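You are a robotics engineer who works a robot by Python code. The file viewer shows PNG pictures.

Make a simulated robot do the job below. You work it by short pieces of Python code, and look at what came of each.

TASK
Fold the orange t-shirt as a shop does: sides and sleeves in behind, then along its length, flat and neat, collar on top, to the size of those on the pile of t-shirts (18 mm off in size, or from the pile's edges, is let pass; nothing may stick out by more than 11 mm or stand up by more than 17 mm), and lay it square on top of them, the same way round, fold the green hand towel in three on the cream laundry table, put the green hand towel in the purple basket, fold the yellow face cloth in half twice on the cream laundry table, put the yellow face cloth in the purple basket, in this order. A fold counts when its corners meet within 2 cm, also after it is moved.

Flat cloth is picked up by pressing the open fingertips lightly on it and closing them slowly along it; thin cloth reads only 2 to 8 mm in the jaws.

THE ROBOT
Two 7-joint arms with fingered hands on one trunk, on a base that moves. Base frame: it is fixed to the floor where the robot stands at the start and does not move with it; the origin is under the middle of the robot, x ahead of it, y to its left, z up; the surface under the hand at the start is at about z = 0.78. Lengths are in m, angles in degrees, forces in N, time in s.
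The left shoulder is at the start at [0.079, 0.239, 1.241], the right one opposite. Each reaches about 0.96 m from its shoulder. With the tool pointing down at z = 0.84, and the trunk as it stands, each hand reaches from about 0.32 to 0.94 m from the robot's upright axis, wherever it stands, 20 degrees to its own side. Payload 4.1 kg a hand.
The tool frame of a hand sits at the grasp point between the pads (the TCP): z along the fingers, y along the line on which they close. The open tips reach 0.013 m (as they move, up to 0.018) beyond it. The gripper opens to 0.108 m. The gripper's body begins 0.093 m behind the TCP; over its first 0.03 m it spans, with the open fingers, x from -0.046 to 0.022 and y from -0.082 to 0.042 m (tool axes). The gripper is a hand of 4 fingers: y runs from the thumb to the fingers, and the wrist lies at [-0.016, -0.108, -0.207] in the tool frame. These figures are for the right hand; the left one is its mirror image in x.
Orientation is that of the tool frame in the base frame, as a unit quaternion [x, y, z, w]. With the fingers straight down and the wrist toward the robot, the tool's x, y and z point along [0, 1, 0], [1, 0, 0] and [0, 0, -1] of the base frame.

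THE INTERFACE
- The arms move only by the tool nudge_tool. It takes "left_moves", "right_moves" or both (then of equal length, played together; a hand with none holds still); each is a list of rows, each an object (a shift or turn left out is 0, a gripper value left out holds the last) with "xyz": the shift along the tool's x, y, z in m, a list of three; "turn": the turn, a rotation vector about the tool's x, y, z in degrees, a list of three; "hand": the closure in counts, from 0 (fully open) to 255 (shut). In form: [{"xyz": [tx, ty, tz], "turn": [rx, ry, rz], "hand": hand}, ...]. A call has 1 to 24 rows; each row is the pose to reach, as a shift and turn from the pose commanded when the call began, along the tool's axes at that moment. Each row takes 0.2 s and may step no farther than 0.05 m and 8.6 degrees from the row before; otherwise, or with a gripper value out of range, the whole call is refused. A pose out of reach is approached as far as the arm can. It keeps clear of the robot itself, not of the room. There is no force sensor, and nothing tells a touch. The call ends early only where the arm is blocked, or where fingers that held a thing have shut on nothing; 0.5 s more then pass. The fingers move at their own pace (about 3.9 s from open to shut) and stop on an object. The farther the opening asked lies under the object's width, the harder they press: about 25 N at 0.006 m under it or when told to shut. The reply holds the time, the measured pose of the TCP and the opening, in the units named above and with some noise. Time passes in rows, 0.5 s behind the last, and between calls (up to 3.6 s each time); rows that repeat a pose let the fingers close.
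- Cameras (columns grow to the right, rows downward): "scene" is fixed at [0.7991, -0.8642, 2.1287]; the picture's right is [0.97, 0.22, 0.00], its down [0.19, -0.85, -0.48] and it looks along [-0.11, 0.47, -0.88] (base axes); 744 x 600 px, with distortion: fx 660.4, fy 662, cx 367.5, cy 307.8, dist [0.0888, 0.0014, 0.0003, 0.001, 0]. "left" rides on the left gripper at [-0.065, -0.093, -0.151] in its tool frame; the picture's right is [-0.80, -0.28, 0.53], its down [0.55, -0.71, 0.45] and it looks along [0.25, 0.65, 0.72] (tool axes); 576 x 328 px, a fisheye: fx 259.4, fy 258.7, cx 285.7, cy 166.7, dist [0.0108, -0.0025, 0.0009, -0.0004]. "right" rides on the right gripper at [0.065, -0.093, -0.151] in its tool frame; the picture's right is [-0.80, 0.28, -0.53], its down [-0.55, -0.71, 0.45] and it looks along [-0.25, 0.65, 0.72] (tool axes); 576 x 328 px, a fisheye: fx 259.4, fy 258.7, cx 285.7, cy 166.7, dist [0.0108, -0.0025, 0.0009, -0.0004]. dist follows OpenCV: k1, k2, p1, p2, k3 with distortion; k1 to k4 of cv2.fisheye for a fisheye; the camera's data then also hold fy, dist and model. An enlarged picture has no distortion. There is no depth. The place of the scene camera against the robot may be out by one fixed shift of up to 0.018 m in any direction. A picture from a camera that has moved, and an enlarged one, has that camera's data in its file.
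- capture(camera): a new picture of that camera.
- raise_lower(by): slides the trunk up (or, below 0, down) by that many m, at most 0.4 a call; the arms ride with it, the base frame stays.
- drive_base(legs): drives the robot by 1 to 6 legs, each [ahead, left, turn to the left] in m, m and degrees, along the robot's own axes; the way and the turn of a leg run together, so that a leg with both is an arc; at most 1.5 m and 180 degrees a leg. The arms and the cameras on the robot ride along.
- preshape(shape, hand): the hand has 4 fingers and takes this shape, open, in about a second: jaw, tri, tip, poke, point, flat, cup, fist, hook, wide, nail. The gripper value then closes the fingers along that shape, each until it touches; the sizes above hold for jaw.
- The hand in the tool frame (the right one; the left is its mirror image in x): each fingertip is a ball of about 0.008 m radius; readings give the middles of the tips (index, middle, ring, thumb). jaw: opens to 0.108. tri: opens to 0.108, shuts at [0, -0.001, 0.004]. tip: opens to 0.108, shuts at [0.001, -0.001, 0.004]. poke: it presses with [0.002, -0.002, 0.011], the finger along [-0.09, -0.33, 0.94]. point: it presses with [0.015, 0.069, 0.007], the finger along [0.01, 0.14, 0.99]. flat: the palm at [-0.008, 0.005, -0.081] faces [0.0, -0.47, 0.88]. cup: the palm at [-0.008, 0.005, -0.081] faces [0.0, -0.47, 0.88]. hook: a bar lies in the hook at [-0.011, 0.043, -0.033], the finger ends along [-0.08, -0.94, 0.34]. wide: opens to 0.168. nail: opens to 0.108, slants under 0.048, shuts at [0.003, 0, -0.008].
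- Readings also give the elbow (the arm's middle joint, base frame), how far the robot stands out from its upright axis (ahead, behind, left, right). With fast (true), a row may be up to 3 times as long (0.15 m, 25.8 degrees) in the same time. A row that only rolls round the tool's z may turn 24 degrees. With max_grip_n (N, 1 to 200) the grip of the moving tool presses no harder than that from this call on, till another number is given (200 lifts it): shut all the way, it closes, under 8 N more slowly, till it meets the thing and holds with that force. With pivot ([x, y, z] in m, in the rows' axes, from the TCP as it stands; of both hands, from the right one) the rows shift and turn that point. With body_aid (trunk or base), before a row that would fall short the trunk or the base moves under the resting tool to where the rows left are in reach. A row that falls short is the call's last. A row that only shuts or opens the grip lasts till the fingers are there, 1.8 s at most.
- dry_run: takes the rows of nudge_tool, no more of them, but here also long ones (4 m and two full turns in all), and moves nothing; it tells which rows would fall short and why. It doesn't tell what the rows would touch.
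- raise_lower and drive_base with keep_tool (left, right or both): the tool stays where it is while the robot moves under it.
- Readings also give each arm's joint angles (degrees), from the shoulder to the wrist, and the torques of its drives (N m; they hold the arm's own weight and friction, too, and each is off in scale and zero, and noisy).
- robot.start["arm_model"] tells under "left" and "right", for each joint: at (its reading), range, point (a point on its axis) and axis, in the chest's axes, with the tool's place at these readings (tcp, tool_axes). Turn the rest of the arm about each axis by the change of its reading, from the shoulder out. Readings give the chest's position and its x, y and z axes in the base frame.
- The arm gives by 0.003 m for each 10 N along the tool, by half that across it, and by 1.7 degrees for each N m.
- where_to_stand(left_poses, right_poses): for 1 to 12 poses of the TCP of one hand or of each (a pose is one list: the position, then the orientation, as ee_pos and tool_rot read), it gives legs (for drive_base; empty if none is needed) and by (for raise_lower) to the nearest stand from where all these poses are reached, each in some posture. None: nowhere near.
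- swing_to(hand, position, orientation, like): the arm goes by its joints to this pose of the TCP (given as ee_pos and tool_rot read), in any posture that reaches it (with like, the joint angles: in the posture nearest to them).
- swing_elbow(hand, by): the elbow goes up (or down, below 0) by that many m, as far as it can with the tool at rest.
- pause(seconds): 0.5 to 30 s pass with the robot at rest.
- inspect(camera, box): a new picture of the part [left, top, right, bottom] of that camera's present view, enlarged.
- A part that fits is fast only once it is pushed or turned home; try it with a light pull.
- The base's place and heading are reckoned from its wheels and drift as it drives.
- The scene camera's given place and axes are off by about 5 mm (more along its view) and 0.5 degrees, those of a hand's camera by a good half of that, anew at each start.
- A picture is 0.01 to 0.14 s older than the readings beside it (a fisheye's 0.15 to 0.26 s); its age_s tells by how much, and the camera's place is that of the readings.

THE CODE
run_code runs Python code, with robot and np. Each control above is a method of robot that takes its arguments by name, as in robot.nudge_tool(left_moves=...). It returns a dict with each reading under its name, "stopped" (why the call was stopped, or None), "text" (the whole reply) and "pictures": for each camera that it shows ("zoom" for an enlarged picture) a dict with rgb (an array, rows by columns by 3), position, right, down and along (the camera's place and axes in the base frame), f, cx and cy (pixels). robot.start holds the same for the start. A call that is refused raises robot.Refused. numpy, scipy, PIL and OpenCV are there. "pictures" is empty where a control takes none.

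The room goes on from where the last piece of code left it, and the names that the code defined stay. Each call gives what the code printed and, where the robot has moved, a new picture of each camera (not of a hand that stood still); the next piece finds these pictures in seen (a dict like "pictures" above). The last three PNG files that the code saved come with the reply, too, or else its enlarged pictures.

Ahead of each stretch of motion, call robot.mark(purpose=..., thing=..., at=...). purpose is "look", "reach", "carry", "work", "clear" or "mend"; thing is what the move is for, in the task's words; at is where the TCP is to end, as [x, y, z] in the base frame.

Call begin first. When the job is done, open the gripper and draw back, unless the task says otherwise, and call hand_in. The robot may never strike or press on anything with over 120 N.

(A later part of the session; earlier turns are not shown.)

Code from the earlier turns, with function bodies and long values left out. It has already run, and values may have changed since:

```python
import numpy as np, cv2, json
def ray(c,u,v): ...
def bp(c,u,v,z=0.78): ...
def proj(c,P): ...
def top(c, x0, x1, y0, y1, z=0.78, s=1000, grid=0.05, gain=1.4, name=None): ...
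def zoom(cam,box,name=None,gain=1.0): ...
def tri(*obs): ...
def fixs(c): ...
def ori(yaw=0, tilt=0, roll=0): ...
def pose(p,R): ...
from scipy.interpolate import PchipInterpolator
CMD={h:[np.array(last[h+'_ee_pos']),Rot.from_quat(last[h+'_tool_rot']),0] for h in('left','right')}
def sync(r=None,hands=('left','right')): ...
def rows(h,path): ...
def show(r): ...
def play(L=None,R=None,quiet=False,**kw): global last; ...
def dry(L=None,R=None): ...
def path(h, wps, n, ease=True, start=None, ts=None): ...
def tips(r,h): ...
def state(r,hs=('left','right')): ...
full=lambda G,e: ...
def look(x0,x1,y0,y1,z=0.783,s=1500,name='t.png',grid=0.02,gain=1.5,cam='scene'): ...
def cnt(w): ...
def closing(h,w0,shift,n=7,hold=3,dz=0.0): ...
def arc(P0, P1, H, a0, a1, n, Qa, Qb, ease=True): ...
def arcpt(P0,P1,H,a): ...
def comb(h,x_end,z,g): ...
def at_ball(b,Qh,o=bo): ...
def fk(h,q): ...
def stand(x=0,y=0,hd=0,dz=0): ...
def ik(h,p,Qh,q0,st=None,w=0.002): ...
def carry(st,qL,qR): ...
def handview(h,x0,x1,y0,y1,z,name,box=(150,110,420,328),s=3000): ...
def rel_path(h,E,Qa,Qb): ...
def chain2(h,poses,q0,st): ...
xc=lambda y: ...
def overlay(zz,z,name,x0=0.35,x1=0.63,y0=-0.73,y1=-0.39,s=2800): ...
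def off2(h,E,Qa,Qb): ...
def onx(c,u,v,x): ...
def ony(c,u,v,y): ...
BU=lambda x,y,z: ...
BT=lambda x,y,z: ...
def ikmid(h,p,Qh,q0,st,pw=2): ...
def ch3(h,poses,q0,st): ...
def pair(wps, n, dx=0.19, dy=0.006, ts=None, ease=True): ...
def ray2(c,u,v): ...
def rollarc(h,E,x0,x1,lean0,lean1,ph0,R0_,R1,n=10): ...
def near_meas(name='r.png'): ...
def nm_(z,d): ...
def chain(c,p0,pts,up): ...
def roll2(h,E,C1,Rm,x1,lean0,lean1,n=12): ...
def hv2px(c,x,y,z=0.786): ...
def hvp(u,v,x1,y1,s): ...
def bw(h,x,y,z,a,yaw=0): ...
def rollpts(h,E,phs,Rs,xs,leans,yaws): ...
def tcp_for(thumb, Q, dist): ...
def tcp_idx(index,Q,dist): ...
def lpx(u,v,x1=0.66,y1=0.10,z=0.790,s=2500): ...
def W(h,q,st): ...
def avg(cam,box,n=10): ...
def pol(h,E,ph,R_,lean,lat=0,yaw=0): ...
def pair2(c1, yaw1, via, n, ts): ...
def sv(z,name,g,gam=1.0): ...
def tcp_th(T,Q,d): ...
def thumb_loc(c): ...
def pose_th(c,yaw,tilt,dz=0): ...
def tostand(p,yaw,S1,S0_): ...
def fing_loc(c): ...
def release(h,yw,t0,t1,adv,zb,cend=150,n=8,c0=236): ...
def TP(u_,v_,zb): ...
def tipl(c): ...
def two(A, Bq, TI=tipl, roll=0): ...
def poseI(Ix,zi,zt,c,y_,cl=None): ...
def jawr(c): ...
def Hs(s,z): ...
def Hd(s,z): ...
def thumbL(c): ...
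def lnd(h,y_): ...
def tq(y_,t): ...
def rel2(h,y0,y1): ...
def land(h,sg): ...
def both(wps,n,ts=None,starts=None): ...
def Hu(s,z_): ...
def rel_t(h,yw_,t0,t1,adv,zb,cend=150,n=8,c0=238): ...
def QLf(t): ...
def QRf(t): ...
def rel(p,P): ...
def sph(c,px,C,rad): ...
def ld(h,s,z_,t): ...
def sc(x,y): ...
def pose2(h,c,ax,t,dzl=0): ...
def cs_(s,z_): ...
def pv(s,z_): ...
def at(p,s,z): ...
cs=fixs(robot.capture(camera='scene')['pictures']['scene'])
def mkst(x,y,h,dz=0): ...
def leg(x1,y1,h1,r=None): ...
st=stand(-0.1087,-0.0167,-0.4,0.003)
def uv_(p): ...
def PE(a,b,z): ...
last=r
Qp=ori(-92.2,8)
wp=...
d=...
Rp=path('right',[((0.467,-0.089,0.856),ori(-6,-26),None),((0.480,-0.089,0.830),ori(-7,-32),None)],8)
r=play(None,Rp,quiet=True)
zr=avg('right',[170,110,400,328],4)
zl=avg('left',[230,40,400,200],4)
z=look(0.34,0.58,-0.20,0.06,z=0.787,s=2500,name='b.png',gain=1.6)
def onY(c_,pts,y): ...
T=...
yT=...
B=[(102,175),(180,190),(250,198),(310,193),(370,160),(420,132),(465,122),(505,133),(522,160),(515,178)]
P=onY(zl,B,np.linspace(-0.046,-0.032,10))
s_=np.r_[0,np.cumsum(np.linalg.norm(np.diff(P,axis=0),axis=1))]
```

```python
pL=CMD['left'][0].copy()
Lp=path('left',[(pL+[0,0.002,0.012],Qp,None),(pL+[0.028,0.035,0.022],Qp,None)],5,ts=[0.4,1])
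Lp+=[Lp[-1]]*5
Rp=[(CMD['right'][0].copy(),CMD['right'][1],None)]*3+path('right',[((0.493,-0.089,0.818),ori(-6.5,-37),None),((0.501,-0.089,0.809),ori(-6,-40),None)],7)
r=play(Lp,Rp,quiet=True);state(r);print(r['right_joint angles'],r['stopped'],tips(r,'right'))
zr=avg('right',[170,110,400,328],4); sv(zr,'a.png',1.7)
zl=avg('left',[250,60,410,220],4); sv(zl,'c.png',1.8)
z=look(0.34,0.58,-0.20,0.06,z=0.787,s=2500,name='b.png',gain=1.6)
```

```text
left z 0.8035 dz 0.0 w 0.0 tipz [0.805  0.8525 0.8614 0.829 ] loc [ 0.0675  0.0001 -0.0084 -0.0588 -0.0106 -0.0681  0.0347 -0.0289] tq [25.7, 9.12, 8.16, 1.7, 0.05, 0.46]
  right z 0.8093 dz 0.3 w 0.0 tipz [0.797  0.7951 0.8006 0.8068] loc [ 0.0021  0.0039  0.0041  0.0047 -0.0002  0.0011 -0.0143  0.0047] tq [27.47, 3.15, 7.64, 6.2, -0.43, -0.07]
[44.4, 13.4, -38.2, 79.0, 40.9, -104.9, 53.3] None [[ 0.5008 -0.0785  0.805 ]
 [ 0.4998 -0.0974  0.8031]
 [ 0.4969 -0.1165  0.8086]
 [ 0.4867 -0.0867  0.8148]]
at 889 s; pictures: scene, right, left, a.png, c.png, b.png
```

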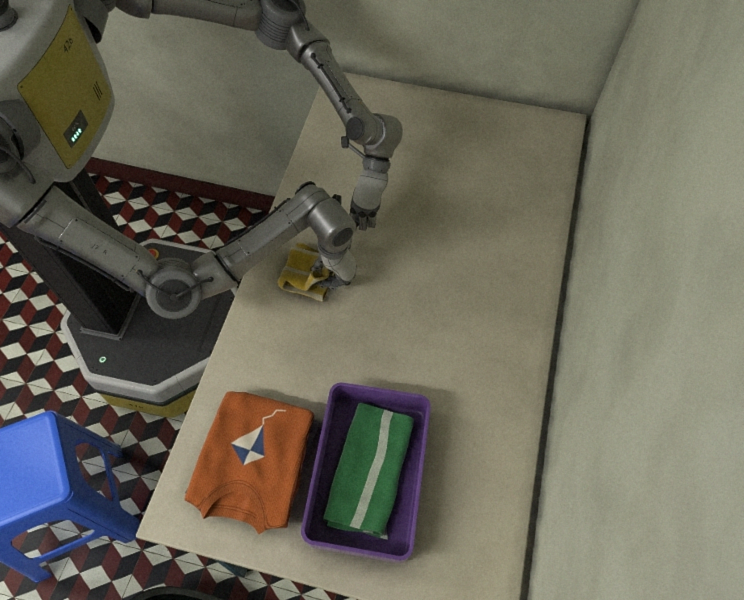

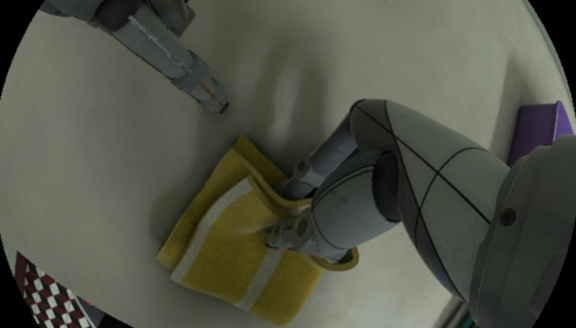

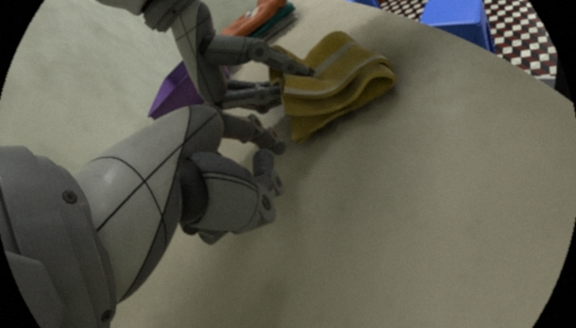

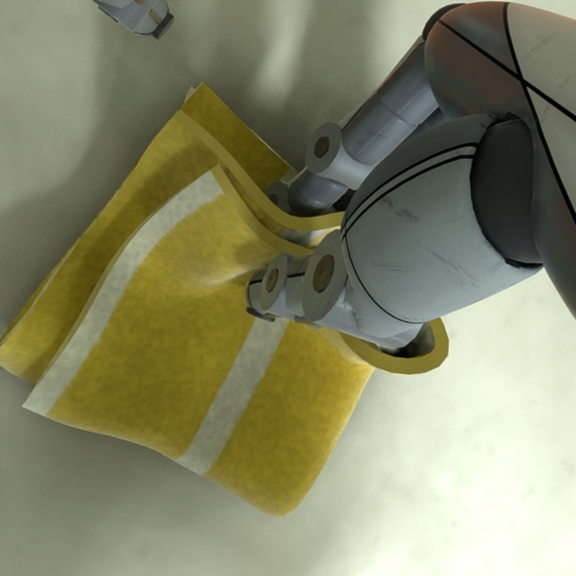

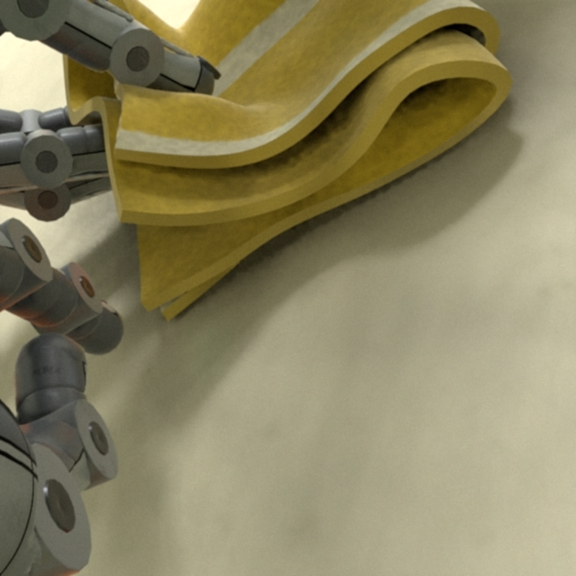

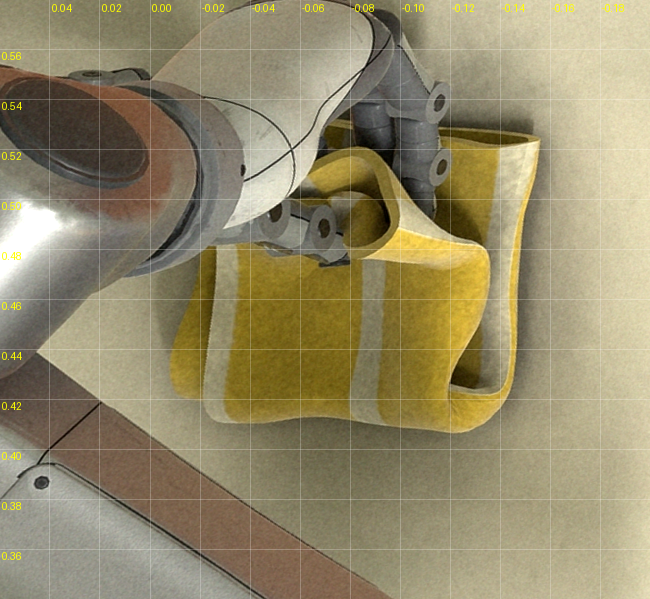

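```python
for nm,a,b in [('t1',(143,303),(204,82)),('b1',(163,311),(192,87)),('t2',(120,214),(180,111)),('b2',(114,151),(218,166))]:
    print(nm,tri((zl,*a),(zr,*b)))
T=[(120,219),(170,220),(230,213),(280,200),(325,175),(360,140),(390,103),(420,78),(460,69),(495,72),(503,90),(490,112),(440,148),(370,188),(300,218),(250,243),(200,276),(146,307)]
yT=[-0.032,-0.031,-0.029,-0.027,-0.025,-0.023,-0.021,-0.02,-0.019,-0.019,-0.019,-0.02,-0.022,-0.024,-0.027,-0.029,-0.031,-0.033]
P=onY(zl,T,yT);s_=np.r_[0,np.cumsum(np.linalg.norm(np.diff(P,axis=0),axis=1))];print(np.c_[P,s_].round(4))
B=[(115,155),(170,160),(225,161),(270,149),(310,115),(350,72),(400,35),(445,14),(480,17),(495,38)]
P=onY(zl,B,np.linspace(-0.047,-0.034,10));s_=np.r_[0,np.cumsum(np.linalg.norm(np.diff(P,axis=0),axis=1))];print(np.c_[P,s_].round(4))
f=lambda x,y:proj(z,[[x,y,0.787]])[0]
print('tube end',tri((zr,400,372),(z,*f(0.4765,-0.083))), 'tube end far side',tri((zr,430,325),(z,*f(0.52,-0.085))))
print('stripe',tri((zr,197,465),(z,*f(0.4105,-0.086))),'white at loop',tri((zr,24,406),(z,*f(0.412,-0.024))))
```

```text
t1 (array([ 0.5404, -0.0371,  0.7896]), array([0.0003, 0.0003]))
b1 (array([ 0.5369, -0.0343,  0.7844]), array([0.0002, 0.0002]))
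t2 (array([ 0.5276, -0.0332,  0.822 ]), array([0.0004, 0.0004]))
b2 (array([ 0.5188, -0.0502,  0.83  ]), array([0.0002, 0.0002]))
[[ 0.528  -0.032   0.8214  0.    ]
 [ 0.5171 -0.031   0.8117  0.0147]
 [ 0.5023 -0.029   0.8024  0.0323]
 [ 0.4887 -0.027   0.7969  0.047 ]
 [ 0.4749 -0.025   0.7959  0.0611]
 [ 0.4626 -0.023   0.7998  0.0741]
 [ 0.4519 -0.021   0.805   0.0862]
 [ 0.4428 -0.02    0.8063  0.0954]
 [ 0.4332 -0.019   0.8016  0.1062]
 [ 0.4253 -0.019   0.794   0.1171]
 [ 0.4249 -0.019   0.7875  0.1237]
 [ 0.4297 -0.02    0.7832  0.1301]
 [ 0.4448 -0.022   0.7817  0.1455]
 [ 0.4661 -0.024   0.7833  0.1669]
 [ 0.4868 -0.027   0.7874  0.1882]
 [ 0.5026 -0.029   0.7894  0.2043]
 [ 0.5205 -0.031   0.7892  0.2223]
 [ 0.5396 -0.033   0.7906  0.2416]]
[[ 0.5189 -0.047   0.8304  0.    ]
 [ 0.5072 -0.0456  0.8189  0.0165]
 [ 0.4946 -0.0441  0.8081  0.0332]
 [ 0.482  -0.0427  0.8027  0.0469]
 [ 0.4677 -0.0412  0.8046  0.0614]
 [ 0.4529 -0.0398  0.8087  0.0768]
 [ 0.4373 -0.0383  0.8091  0.0925]
 [ 0.425  -0.0369  0.8066  0.1052]
 [ 0.4174 -0.0354  0.7999  0.1154]
 [ 0.4161 -0.034   0.7922  0.1233]]
tube end (array([ 0.492 , -0.1217,  0.853 ]), array([0.0002, 0.0002])) tube end far side (array([ 0.5205, -0.1219,  0.852 ]), array([0.0126, 0.0126]))
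stripe (array([ 0.417 , -0.0983,  0.8073]), array([0.0007, 0.0007])) white at loop (array([ 0.4167, -0.0351,  0.8051]), array([0.0005, 0.0005]))
at 889 s; pictures: none, as the robot has not moved
```

```python
p=CMD['right'][0]+np.array([0.004,0.003,-0.001]);Q=ori(-6,-40)
Rp=path('right',[(p,Q,None)],2)
b0=p+Q.apply([0,0.004,0.004]);out=[]
n=11
for i in range(1,n+1):
    f=i/n;cc=250-100*min(1,i/8);cl=250-100*min(1,max(0,(i-0.7)/8))
    b=b0+np.array([0.050,-0.003,0])*max(0,(i-1)/(n-1));b[2]=b0[2]+0.0005
    fl=fing_loc(cl).copy();fl[1]-=0.004*max(0,1-i/2)
    out.append((b-Q.apply(fl),Q,cc))
pe=out[-1][0]
out+=path('right',[(pe+[0.012,0,0.02],ori(-6,-36),None),(pe+[0.012,0,0.06],ori(-6,-22),None)],5,start=[pe,Q,150])
print(np.array([o[0] for o in out]).round(4))
d=robot.dry_run(right_moves=rows('right',Rp+out));print(d['text'])
if 'every row' in d['text']:
    robot.mark(purpose='clear',thing='yellow face cloth',at=[float(a) for a in out[-1][0]])
    r=play(None,Rp+out,quiet=True);state(r,('right',))
    zr=avg('right',[150,150,380,328],4); sv(zr,'a.png',1.7)
    zl=avg('left',[260,30,410,180],4); sv(zl,'c.png',1.8)
    z=look(0.36,0.60,-0.20,0.04,z=0.794,s=2500,name='b.png',gain=1.6)
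```

```text
[[ 0.5021 -0.0857  0.811 ]
 [ 0.5036 -0.0856  0.8139]
 [ 0.5066 -0.0857  0.8156]
 [ 0.5096 -0.0858  0.8173]
 [ 0.5126 -0.0859  0.8189]
 [ 0.5157 -0.086   0.8206]
 [ 0.5187 -0.0861  0.8223]
 [ 0.5217 -0.0862  0.8239]
 [ 0.5253 -0.0863  0.8251]
 [ 0.5303 -0.0866  0.8251]
 [ 0.5353 -0.0869  0.8251]
 [ 0.543  -0.0869  0.8349]
 [ 0.5473 -0.0869  0.8488]
 [ 0.5473 -0.0869  0.8636]
 [ 0.5473 -0.0869  0.8766]
 [ 0.5473 -0.0869  0.8851]]
every row is in reach
right fingertips at the last pose, as now bent (base frame): [[0.548, -0.077, 0.881], [0.548, -0.096, 0.88], [0.543, -0.114, 0.885], [0.532, -0.085, 0.886]]
  right z 0.8851 dz 0.0 w 0.0426 tipz [0.8619 0.8619 0.8658 0.8851] loc [ 0.0301  0.0043  0.03    0.0043  0.0304 -0.0001 -0.0301  0.0035] tq [29.05, 3.03, 9.38, 5.36, -0.64, 0.15]
at 893 s; pictures: scene, right, a.png, c.png, b.png
```

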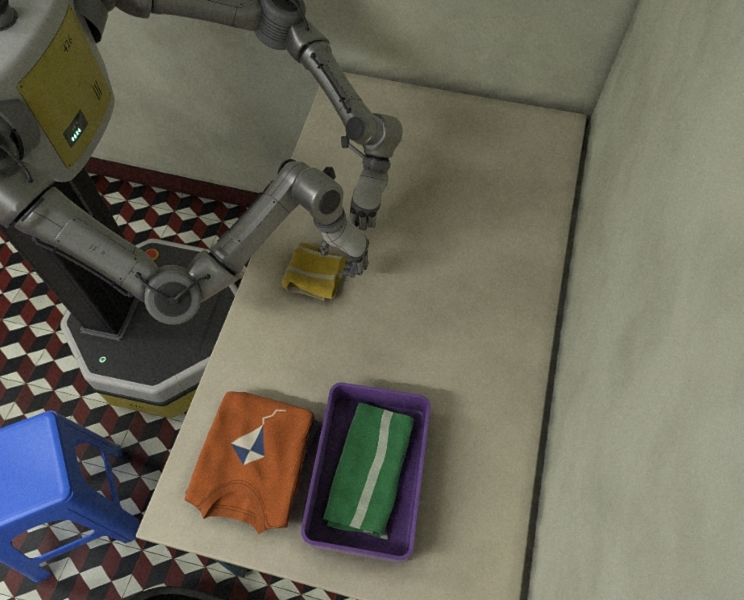

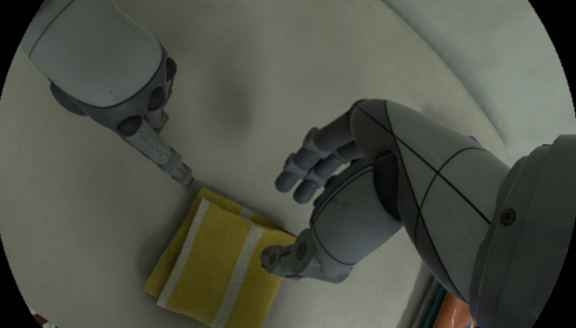

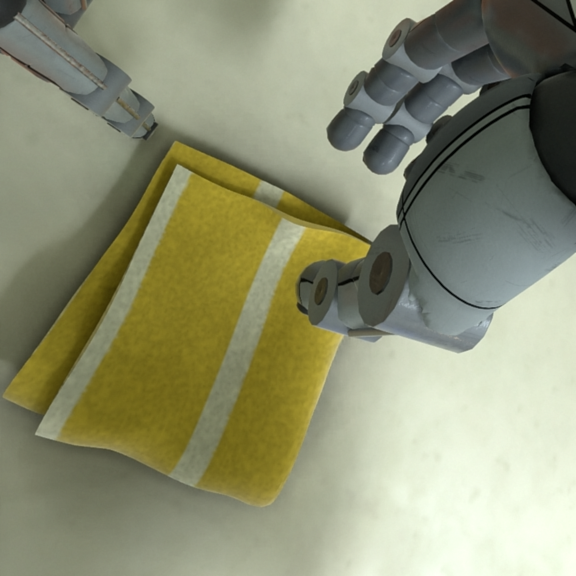

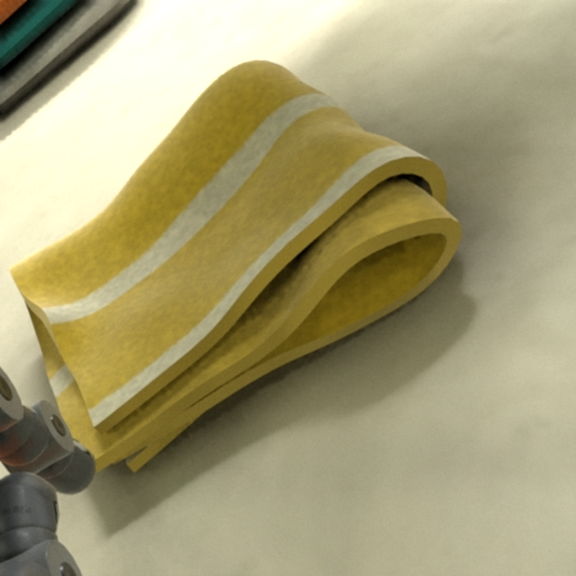

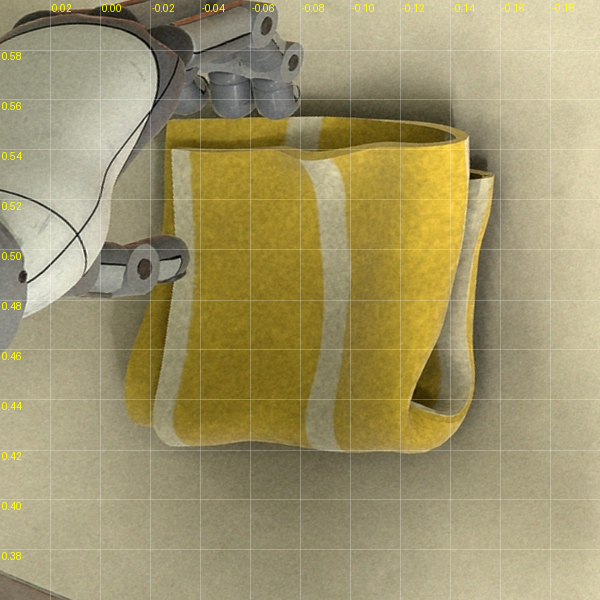

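```python
zl2=avg('left',[270,120,330,170],12); sv(zl2,'c.png',2.0)
zr2=avg('right',[185,175,240,225],12); sv(zr2,'a.png',1.9)
uv=proj(cs,[[0.54,-0.09,0.795]])[0]
zs=fixs(avg('scene',[uv[0]-34,uv[1]-32,uv[0]+30,uv[1]+32],10)); sv(zs,'b.png',1.7)
print('b2',tri((zl,89,412),(zr,177,165)))
print('t2',tri((zr,174,141),(z,*proj(z,[[0.552,-0.027,0.794]])[0])))
print('b1',bp(zl,129,463,0.784))
```

```text
b2 (array([ 0.5398, -0.0333,  0.8064]), array([0.0004, 0.0004]))
t2 (array([ 0.5514, -0.0272,  0.7937]), array([0.0006, 0.0006]))
b1 [ 0.5404 -0.0311  0.784 ]
at 893 s; pictures: c.png, a.png, b.png
```

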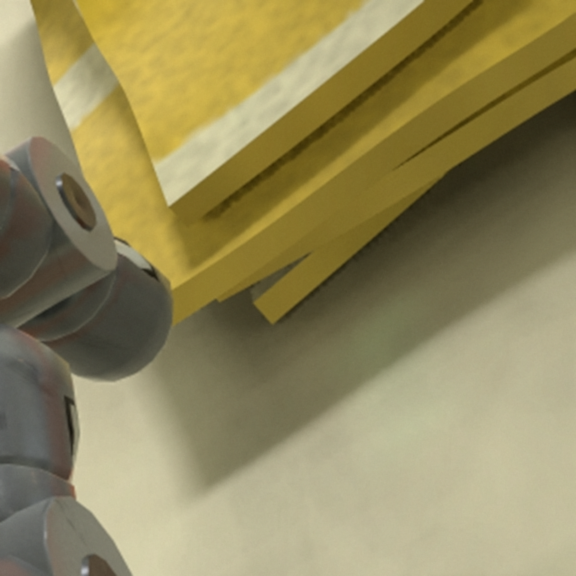

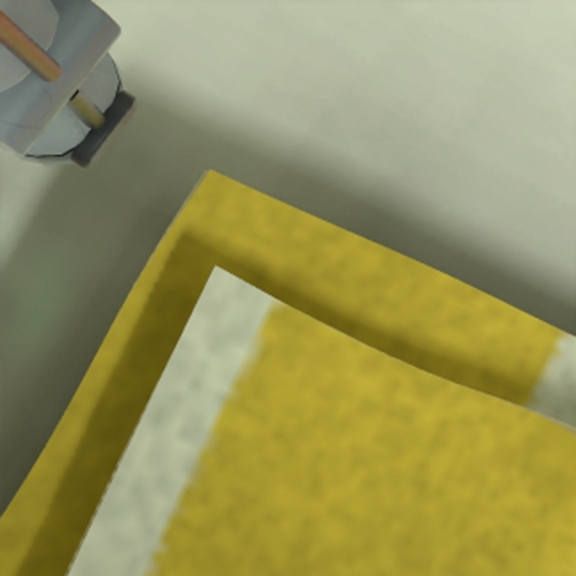

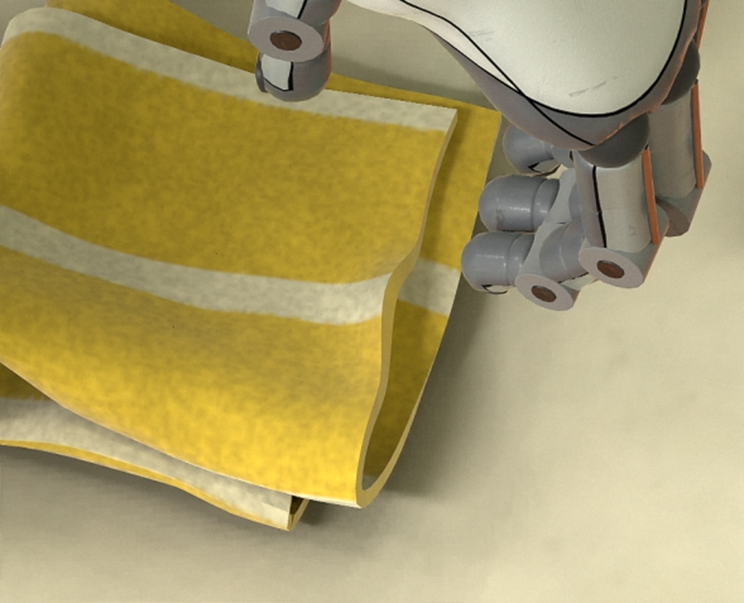

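```python
print('b2',tri((zl2,169,207),(zr2,216,267)),tri((zl2,169,207),(zr2,216,267),(zs,453,109)))
print('t2',tri((zr2,208,171),(zs,500,113)))
print('b1 top',bp(zl2,254,302,0.784),'bottom',bp(zl2,274,323,0.7807))
for y_ in(-0.030,-0.034,-0.038): print('t1 underside',onY(zl2,[(218,300)],y_))
zl=avg('left',[260,30,410,180],6)
print('upper tube end',tri((zl,12,271),(zs,358,497)))
print('lower tube end',[bp(zs,292,520,z_) for z_ in(0.785,0.79,0.795)])
print('b2 mid-end',tri((zl,47,309),(zs,383,316)),tri((zl,49,322),(zs,388,274)))
B=[(89,412),(140,372),(200,325),(240,278),(300,222),(350,180),(400,155),(430,160),(444,185)]
P=onY(zl,B,np.linspace(-0.033,-0.034,9));print(P.round(4))
```

```text
b2 (array([ 0.5412, -0.0336,  0.8009]), array([0.0002, 0.0002])) (array([ 0.5411, -0.0335,  0.8011]), array([0.0003, 0.0002, 0.0002]))
t2 (array([ 0.5513, -0.028 ,  0.7946]), array([0.0003, 0.0003]))
b1 top [ 0.5411 -0.0314  0.784 ] bottom [ 0.5408 -0.03    0.7807]
t1 underside [[ 0.5439 -0.03    0.7885]]
t1 underside [[ 0.5447 -0.034   0.7855]]
t1 underside [[ 0.5455 -0.038   0.7825]]
upper tube end (array([ 0.5454, -0.1515,  0.8061]), array([0.001, 0.001]))
lower tube end [array([ 0.5282, -0.1499,  0.785 ]), array([ 0.5291, -0.1526,  0.79  ]), array([ 0.5301, -0.1553,  0.795 ])]
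b2 mid-end (array([ 0.5387, -0.101 ,  0.8078]), array([0.0013, 0.0013])) (array([ 0.5384, -0.0896,  0.8092]), array([0.0001, 0.0001]))
[[ 0.5393 -0.033   0.8066]
 [ 0.5204 -0.0331  0.8068]
 [ 0.4989 -0.0332  0.807 ]
 [ 0.4827 -0.0334  0.8112]
 [ 0.4618 -0.0335  0.8136]
 [ 0.4456 -0.0336  0.8143]
 [ 0.4316 -0.0338  0.8109]
 [ 0.4251 -0.0339  0.8039]
 [ 0.424  -0.034   0.7945]]
at 893 s; pictures: 2476_zoom.png, 2477_zoom.png, 2478_zoom.png
```

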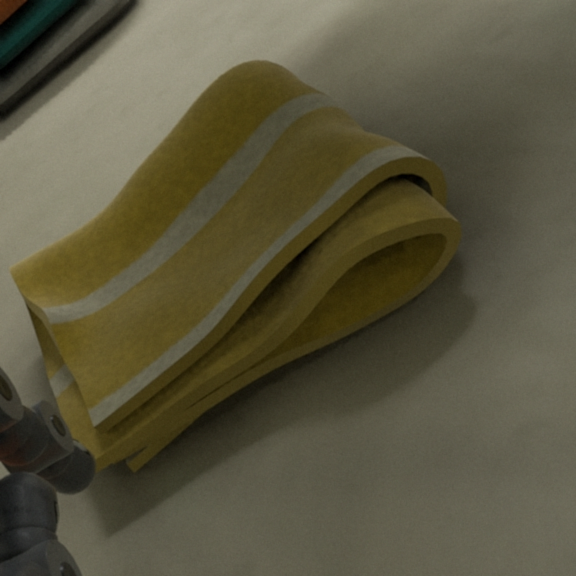

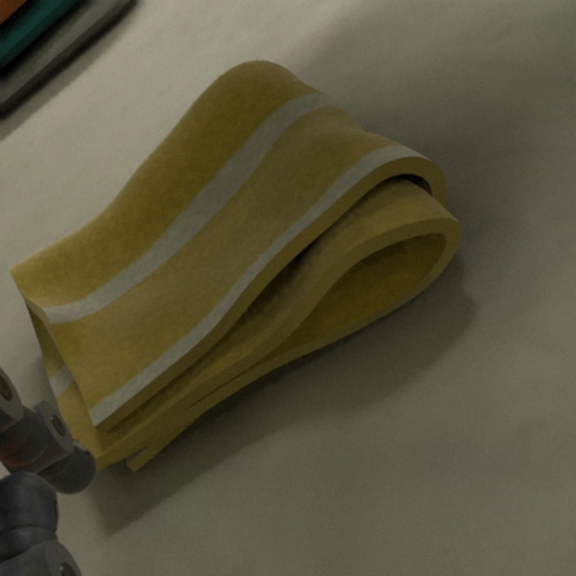

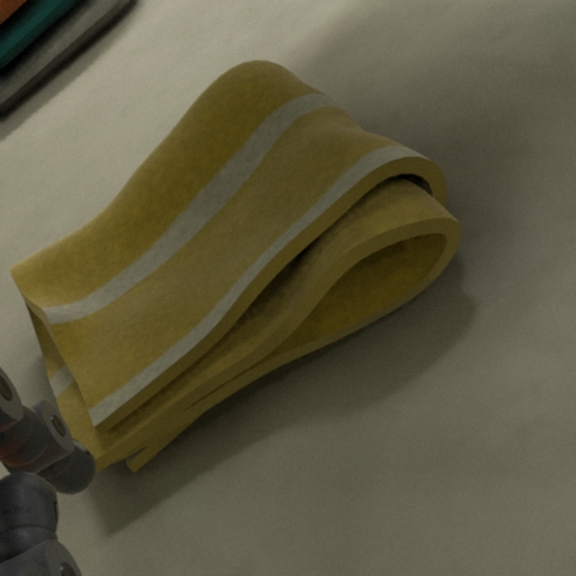

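```python
def hd(a): return np.array([np.cos(np.radians(a)),np.sin(np.radians(a)),0])
zP=0.803
pP=np.array([0.5095,-0.084,zP]);cS=pP-0.027*hd(-4)
Rp0=path('right',[(pP+[0.008,0,0.03],ori(-4.5,-6),235),(pP,ori(-4,1.6),235)],10,ts=[0.55,1])
Lp0=path('left',[((0.53,0.17,0.86),Qp,None)],10)
def slide(psi,cx): return (np.array([cx,cS[1],zP])+0.027*hd(psi),ori(psi,1.6),None)
n=26;uu=np.arange(1,n+1)/n;uu=0.7*uu+0.3*(3*uu**2-2*uu**3)
psi=-4+182*uu;cx=PchipInterpolator([0,0.5,0.85,1],[cS[0],0.468,0.43,0.395])(uu)
Rs=[slide(a,b) for a,b in zip(psi,cx)]
chk=Rp0[-1:]+Rs[3::4]+[Rs[-1],(np.array([0.32,-0.085,0.805]),ori(178,8),None),(np.array([0.30,-0.085,0.785]),ori(178,-25),None),(np.array([0.305,-0.085,0.785]),ori(178,-50),None),(np.array([0.32,-0.085,0.88]),ori(178,-50),None),(np.array([0.42,-0.2,0.98]),ori(135,-50),None),(np.array([0.49,-0.40,0.99]),ori(92,-50),None)]
d=robot.dry_run(right_moves=rows('right',chk));print(d['text'])
q=np.array(last['right_joint angles'])
for p,Q,_ in chk:
    q,e,el=ikmid('right',p,Q,q,st);print('  R',np.round(q),round(e,3),el.round(3))
```

```text
right hand would fall short: row 8, 9, 10, 11, 12, 13 (row 8: the arm would meet the robot's body; short by 0.003 m and 68.0 degrees; another posture of the arm reaches the last pose; with body_aid the robot looks for a place from which the rows are in reach)
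right fingertips at the last pose, as now bent (base frame): [[0.48, -0.384, 0.965], [0.499, -0.383, 0.965], [0.517, -0.379, 0.968], [0.493, -0.421, 1.012]]
  R [ 37.  26. -61. 102.   7. -83.  75.] 0.001 [ 0.212 -0.375  0.97 ]
  R [ 40.  33. -65. 104.  17. -66.  59.] 0.0 [ 0.222 -0.412  0.998]
  R [ 42.  37. -65. 104.  36. -52.  28.] 0.0 [ 0.231 -0.434  1.024]
  R [ 47.  38. -63. 101.  69. -50. -17.] 0.0 [ 0.251 -0.433  1.049]
  R [ 53.  35. -63.  93.  94. -63. -57.] 0.0 [ 0.279 -0.409  1.07 ]
  R [ 59.  33. -69.  88. 105. -77. -83.] 0.001 [ 0.306 -0.381  1.097]
  R [  65.   31.  -79.   90.  110.  -84. -102.] 0.001 [ 0.325 -0.358  1.124]
  R [  68.   30.  -83.   92.  110.  -86. -108.] 0.001 [ 0.332 -0.35   1.136]
  R [  66.   31.  -83.   97.  114.  -87. -106.] 0.001 [ 0.325 -0.362  1.126]
  R [ 67.  36. -98. 125.  70. -70. -74.] 0.001 [ 0.319 -0.391  1.139]
  R [  60.   33. -106.  131.   33.  -84.  -57.] 0.001 [ 0.297 -0.387  1.084]
  R [  80.   36. -109.  141.   46.  -78.  -48.] 0.001 [ 0.344 -0.366  1.215]
  R [ 90.  53. -97. 132.  75. -79. -36.] 0.001 [ 0.309 -0.443  1.314]
  R [ 81.  66. -89. 108.  85. -83. -33.] 0.0 [ 0.249 -0.523  1.299]
at 893 s; pictures: scene
```

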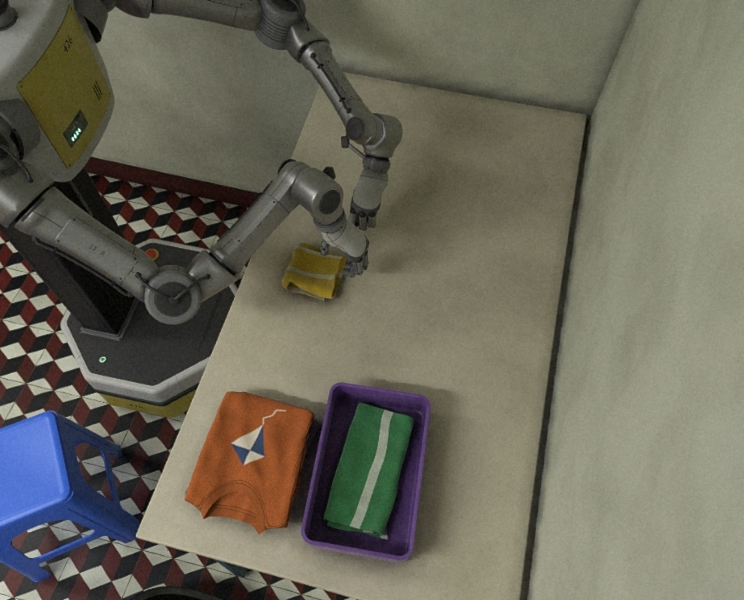

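```python
print(last['right_joint angles'],last['right_elbow'])
d=robot.dry_run(right_moves=rows('right',Rp0[-1:]+Rs[3:]));print(d['text'])
d=robot.dry_run(right_moves=rows('right',Rp0[-1:]+Rs[3::4]));print(d['text'])
for k in (14,17,20,23,25):
    d=robot.dry_run(right_moves=rows('right',Rp0[-1:]+Rs[3:k:3]+[Rs[k]]));print(round(psi[k]),d['text'].split('\n')[0])
```

```text
[48.1, 18.5, -42.0, 90.6, 34.6, -101.8, 59.8] [0.275, -0.318, 1.018]
right hand would fall short: row 24 (row 24: the arm would meet the robot's body; short by 0.002 m and 66.0 degrees; another posture of the arm reaches the last pose; with body_aid the robot looks for a place from which the rows are in reach)
right fingertips at the last pose, as now bent (base frame): [[0.337, -0.089, 0.8], [0.338, -0.07, 0.8], [0.339, -0.052, 0.804], [0.398, -0.079, 0.8]]
every row is in reach
right fingertips at the last pose, as now bent (base frame): [[0.353, -0.078, 0.8], [0.357, -0.059, 0.8], [0.361, -0.042, 0.804], [0.414, -0.08, 0.8]]
103 every row is in reach
126 every row is in reach
148 every row is in reach
167 every row is in reach
178 right hand would fall short: row 10 (row 10: the arm would meet the robot's body; short by 0.002 m and 66.0 degrees; another posture of the arm reaches the last pose; with body_aid the robot looks for a place from which the rows are in reach)
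at 893 s; pictures: scene
```

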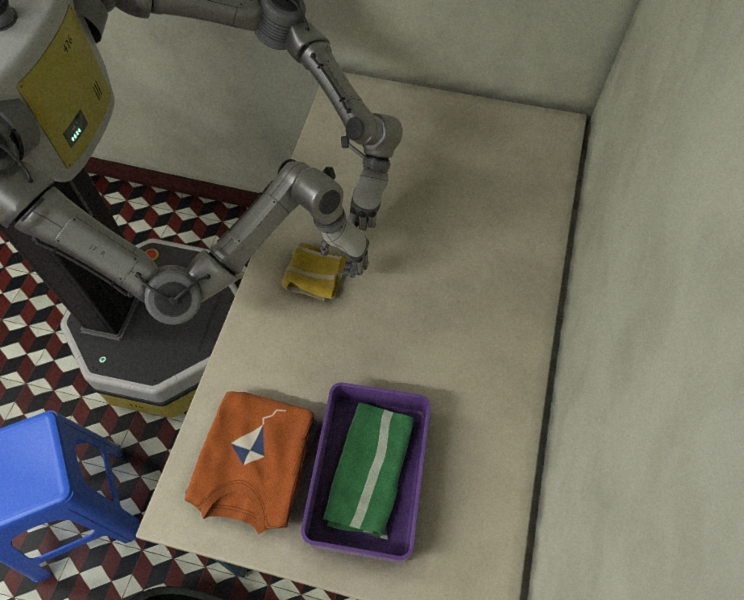

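```python
def rows_u(h,P):
    out=rows(h,P);prev=np.zeros(3)
    for d_ in out:
        v=np.array(d_['turn']);a=np.linalg.norm(v)
        if a>1e-6:
            alt=v*(a-360)/a
            if np.linalg.norm(alt-prev)<np.linalg.norm(v-prev):v=alt
        d_['turn']=[float(x) for x in v];prev=v
    return out
d=robot.dry_run(right_moves=rows_u('right',chk));print(d['text'])
```

```text
every row is in reach
right fingertips at the last pose, as now bent (base frame): [[0.48, -0.384, 0.965], [0.499, -0.383, 0.965], [0.517, -0.379, 0.968], [0.493, -0.421, 1.012]]
at 893 s; pictures: scene
```

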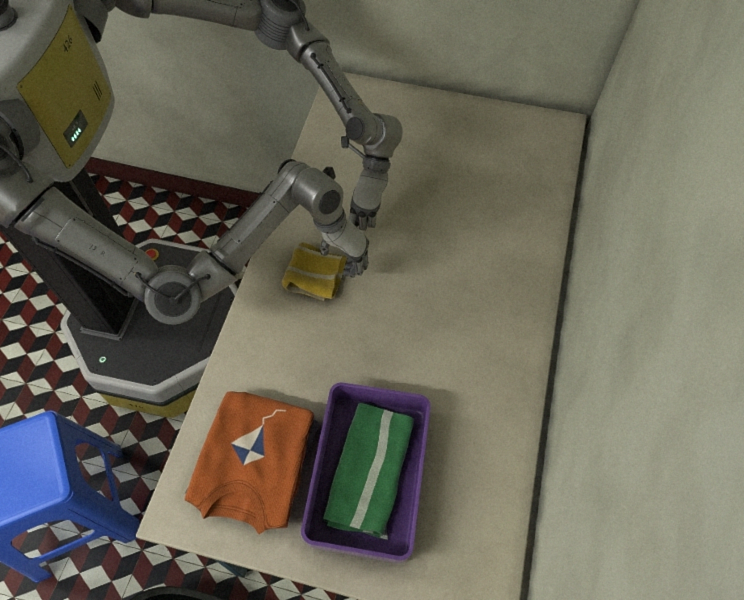

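```python
robot.mark(purpose='reach',thing='yellow face cloth',at=[float(a) for a in pP])
r=play(Lp0,Rp0,quiet=True);state(r,('right',))
zr0=avg('right',[170,130,380,328],4); sv(zr0,'a.png',1.7)
z=look(0.36,0.60,-0.20,0.04,z=0.794,s=2500,name='b.png',gain=1.6)
uv=proj(robot.capture(camera='left')['pictures']['left'],[[0.485,-0.08,0.795]])[0]
zl=avg('left',[uv[0]-50,max(0,uv[1]-50),uv[0]+50,uv[1]+50],6); sv(zl,'c.png',1.8)
```

```text
right z 0.8054 dz 2.4 w 0.0077 tipz [0.7942 0.7948 0.797  0.7951] loc [ 0.0066  0.0034  0.0086  0.0029  0.008   0.0008 -0.0089  0.002 ] tq [19.34, 2.47, 7.48, 5.01, -0.4, 0.08]
at 896 s; pictures: scene, right, left, a.png, b.png, c.png
```

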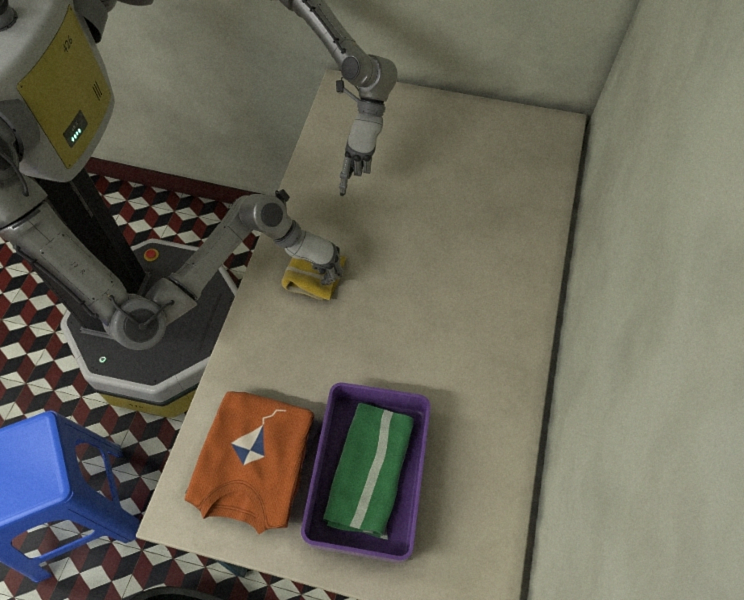

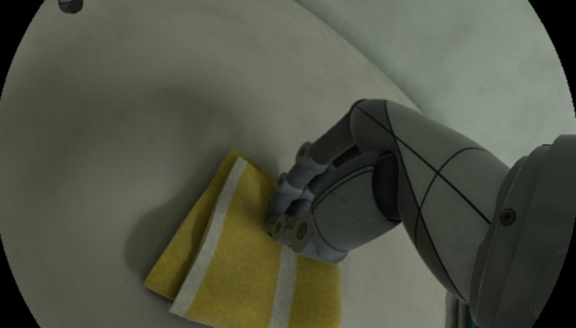

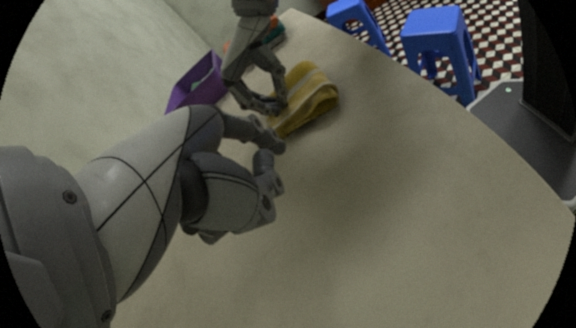

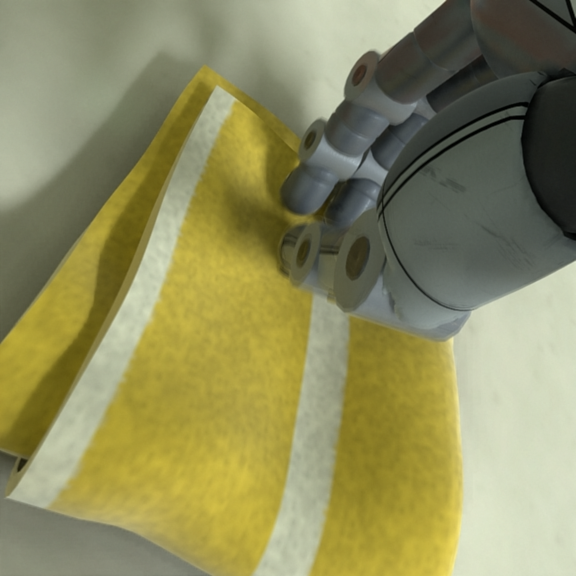

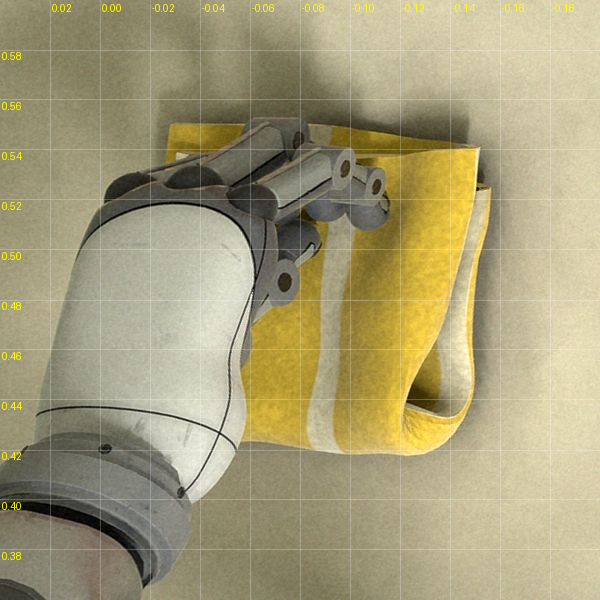

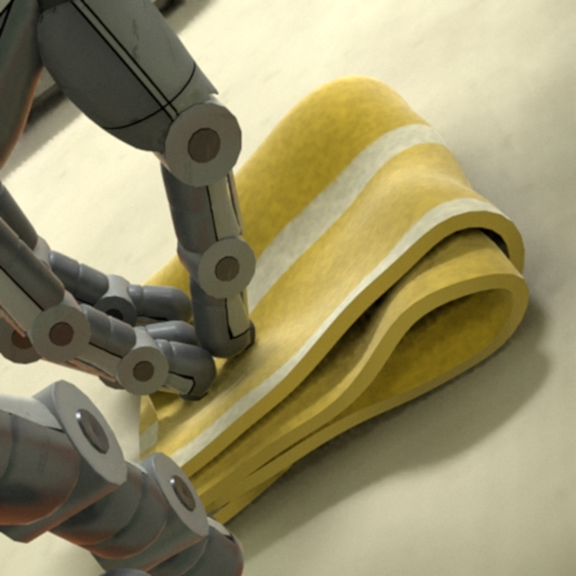

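```python
zP=0.8038
Rs=[slide(a,b) for a,b in zip(psi,cx)]
robot.mark(purpose='carry',thing='yellow face cloth',at=[float(a) for a in Rs[-1][0]])
r=play(None,Rs[:8],quiet=True);state(r,('right',));print(psi[7])
zr1=avg('right',[170,130,380,328],4); sv(zr1,'a.png',1.7)
z=look(0.36,0.60,-0.20,0.04,z=0.794,s=2500,name='b.png',gain=1.6)
uv=proj(robot.capture(camera='left')['pictures']['left'],[[0.475,-0.06,0.795]])[0]
zl=avg('left',[uv[0]-50,max(0,uv[1]-50),uv[0]+50,uv[1]+50],6); sv(zl,'c.png',1.8)
```

```text
right z 0.8057 dz 1.9 w 0.0038 tipz [0.7937 0.7937 0.7966 0.7956] loc [ 0.0072  0.0042  0.0074  0.0043  0.0047  0.0014 -0.0089  0.0018] tq [21.32, 5.72, 8.89, 4.2, -0.31, 0.46]
47.52662721893491
at 898 s; pictures: scene, right, a.png, b.png, c.png
```

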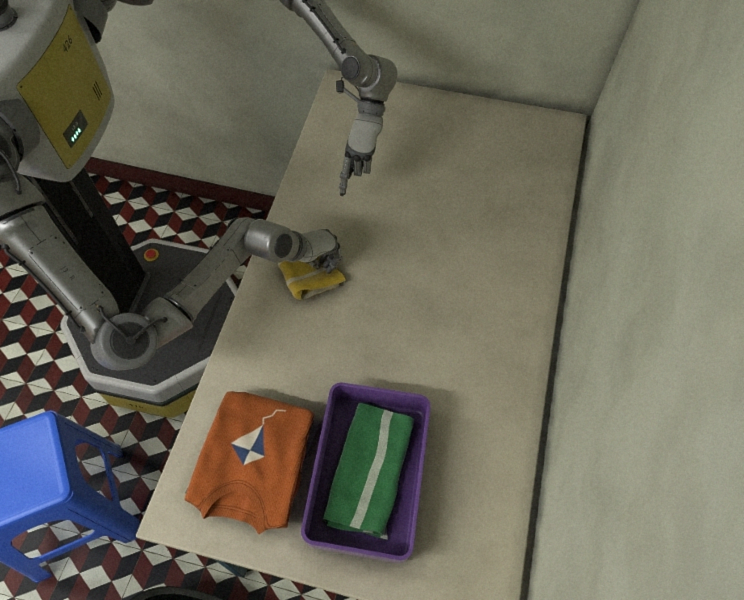

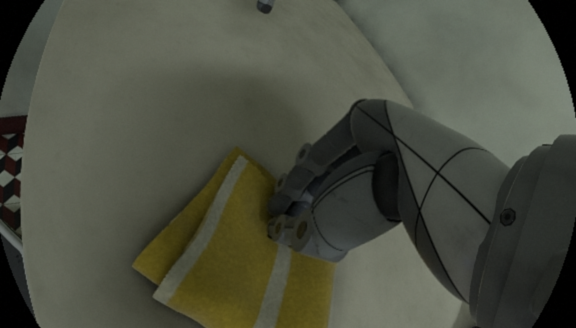

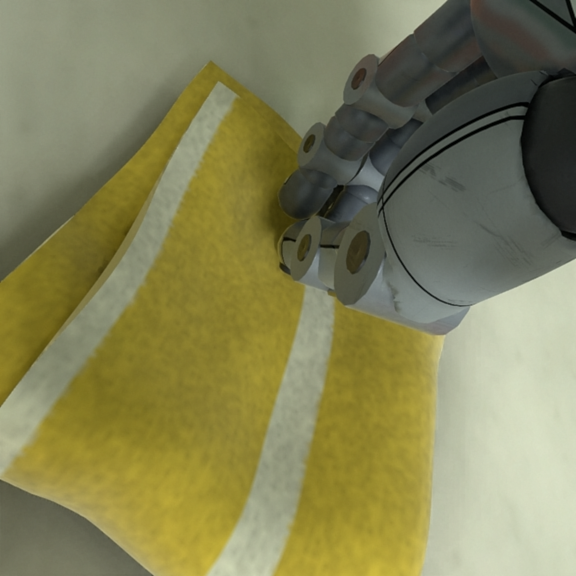

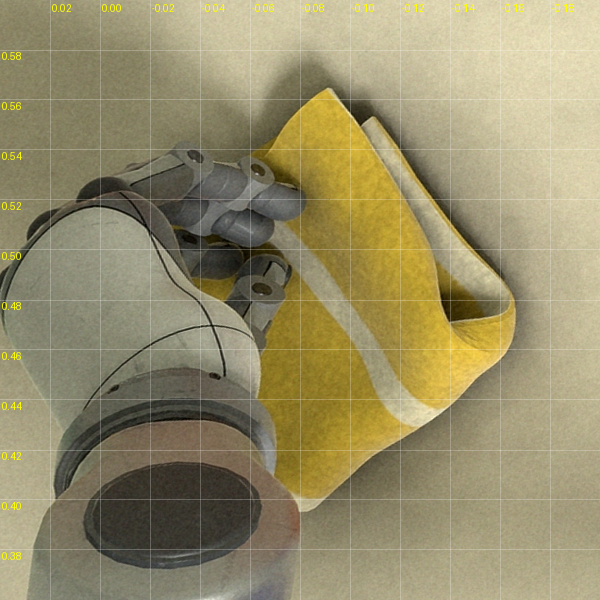

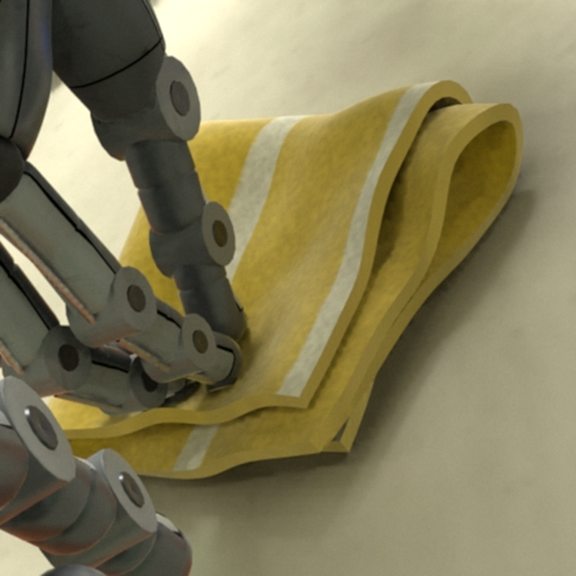

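```python
r=play(None,Rs[8:],quiet=True);state(r,('right',));print(r['right_joint angles'],r['right_elbow'],CMD['right'][0])
zr1=handview('right',0.28,0.50,-0.19,0.03,0.794,'a.png',box=(140,110,400,328))
z=look(0.28,0.50,-0.19,0.03,z=0.794,s=3000,name='b.png',gain=1.6)
uv=proj(robot.capture(camera='left')['pictures']['left'],[[0.39,-0.05,0.795]])[0]
zl=avg('left',[uv[0]-50,max(0,uv[1]-50),uv[0]+50,uv[1]+50],6); sv(zl,'c.png',1.8)
```

```text
right z 0.8051 dz 1.3 w 0.0038 tipz [0.793  0.793  0.796  0.7939] loc [ 0.0072  0.0042  0.0074  0.0043  0.0047  0.0014 -0.0104  0.0029] tq [25.58, 5.81, 8.99, 1.79, 0.3, -0.49]
[65.2, 30.2, -79.1, 93.9, 107.4, -88.3, -105.7] [0.325, -0.357, 1.123] [ 0.368  -0.0812  0.8038]
at 903 s; pictures: scene, right, a.png, b.png, c.png
```

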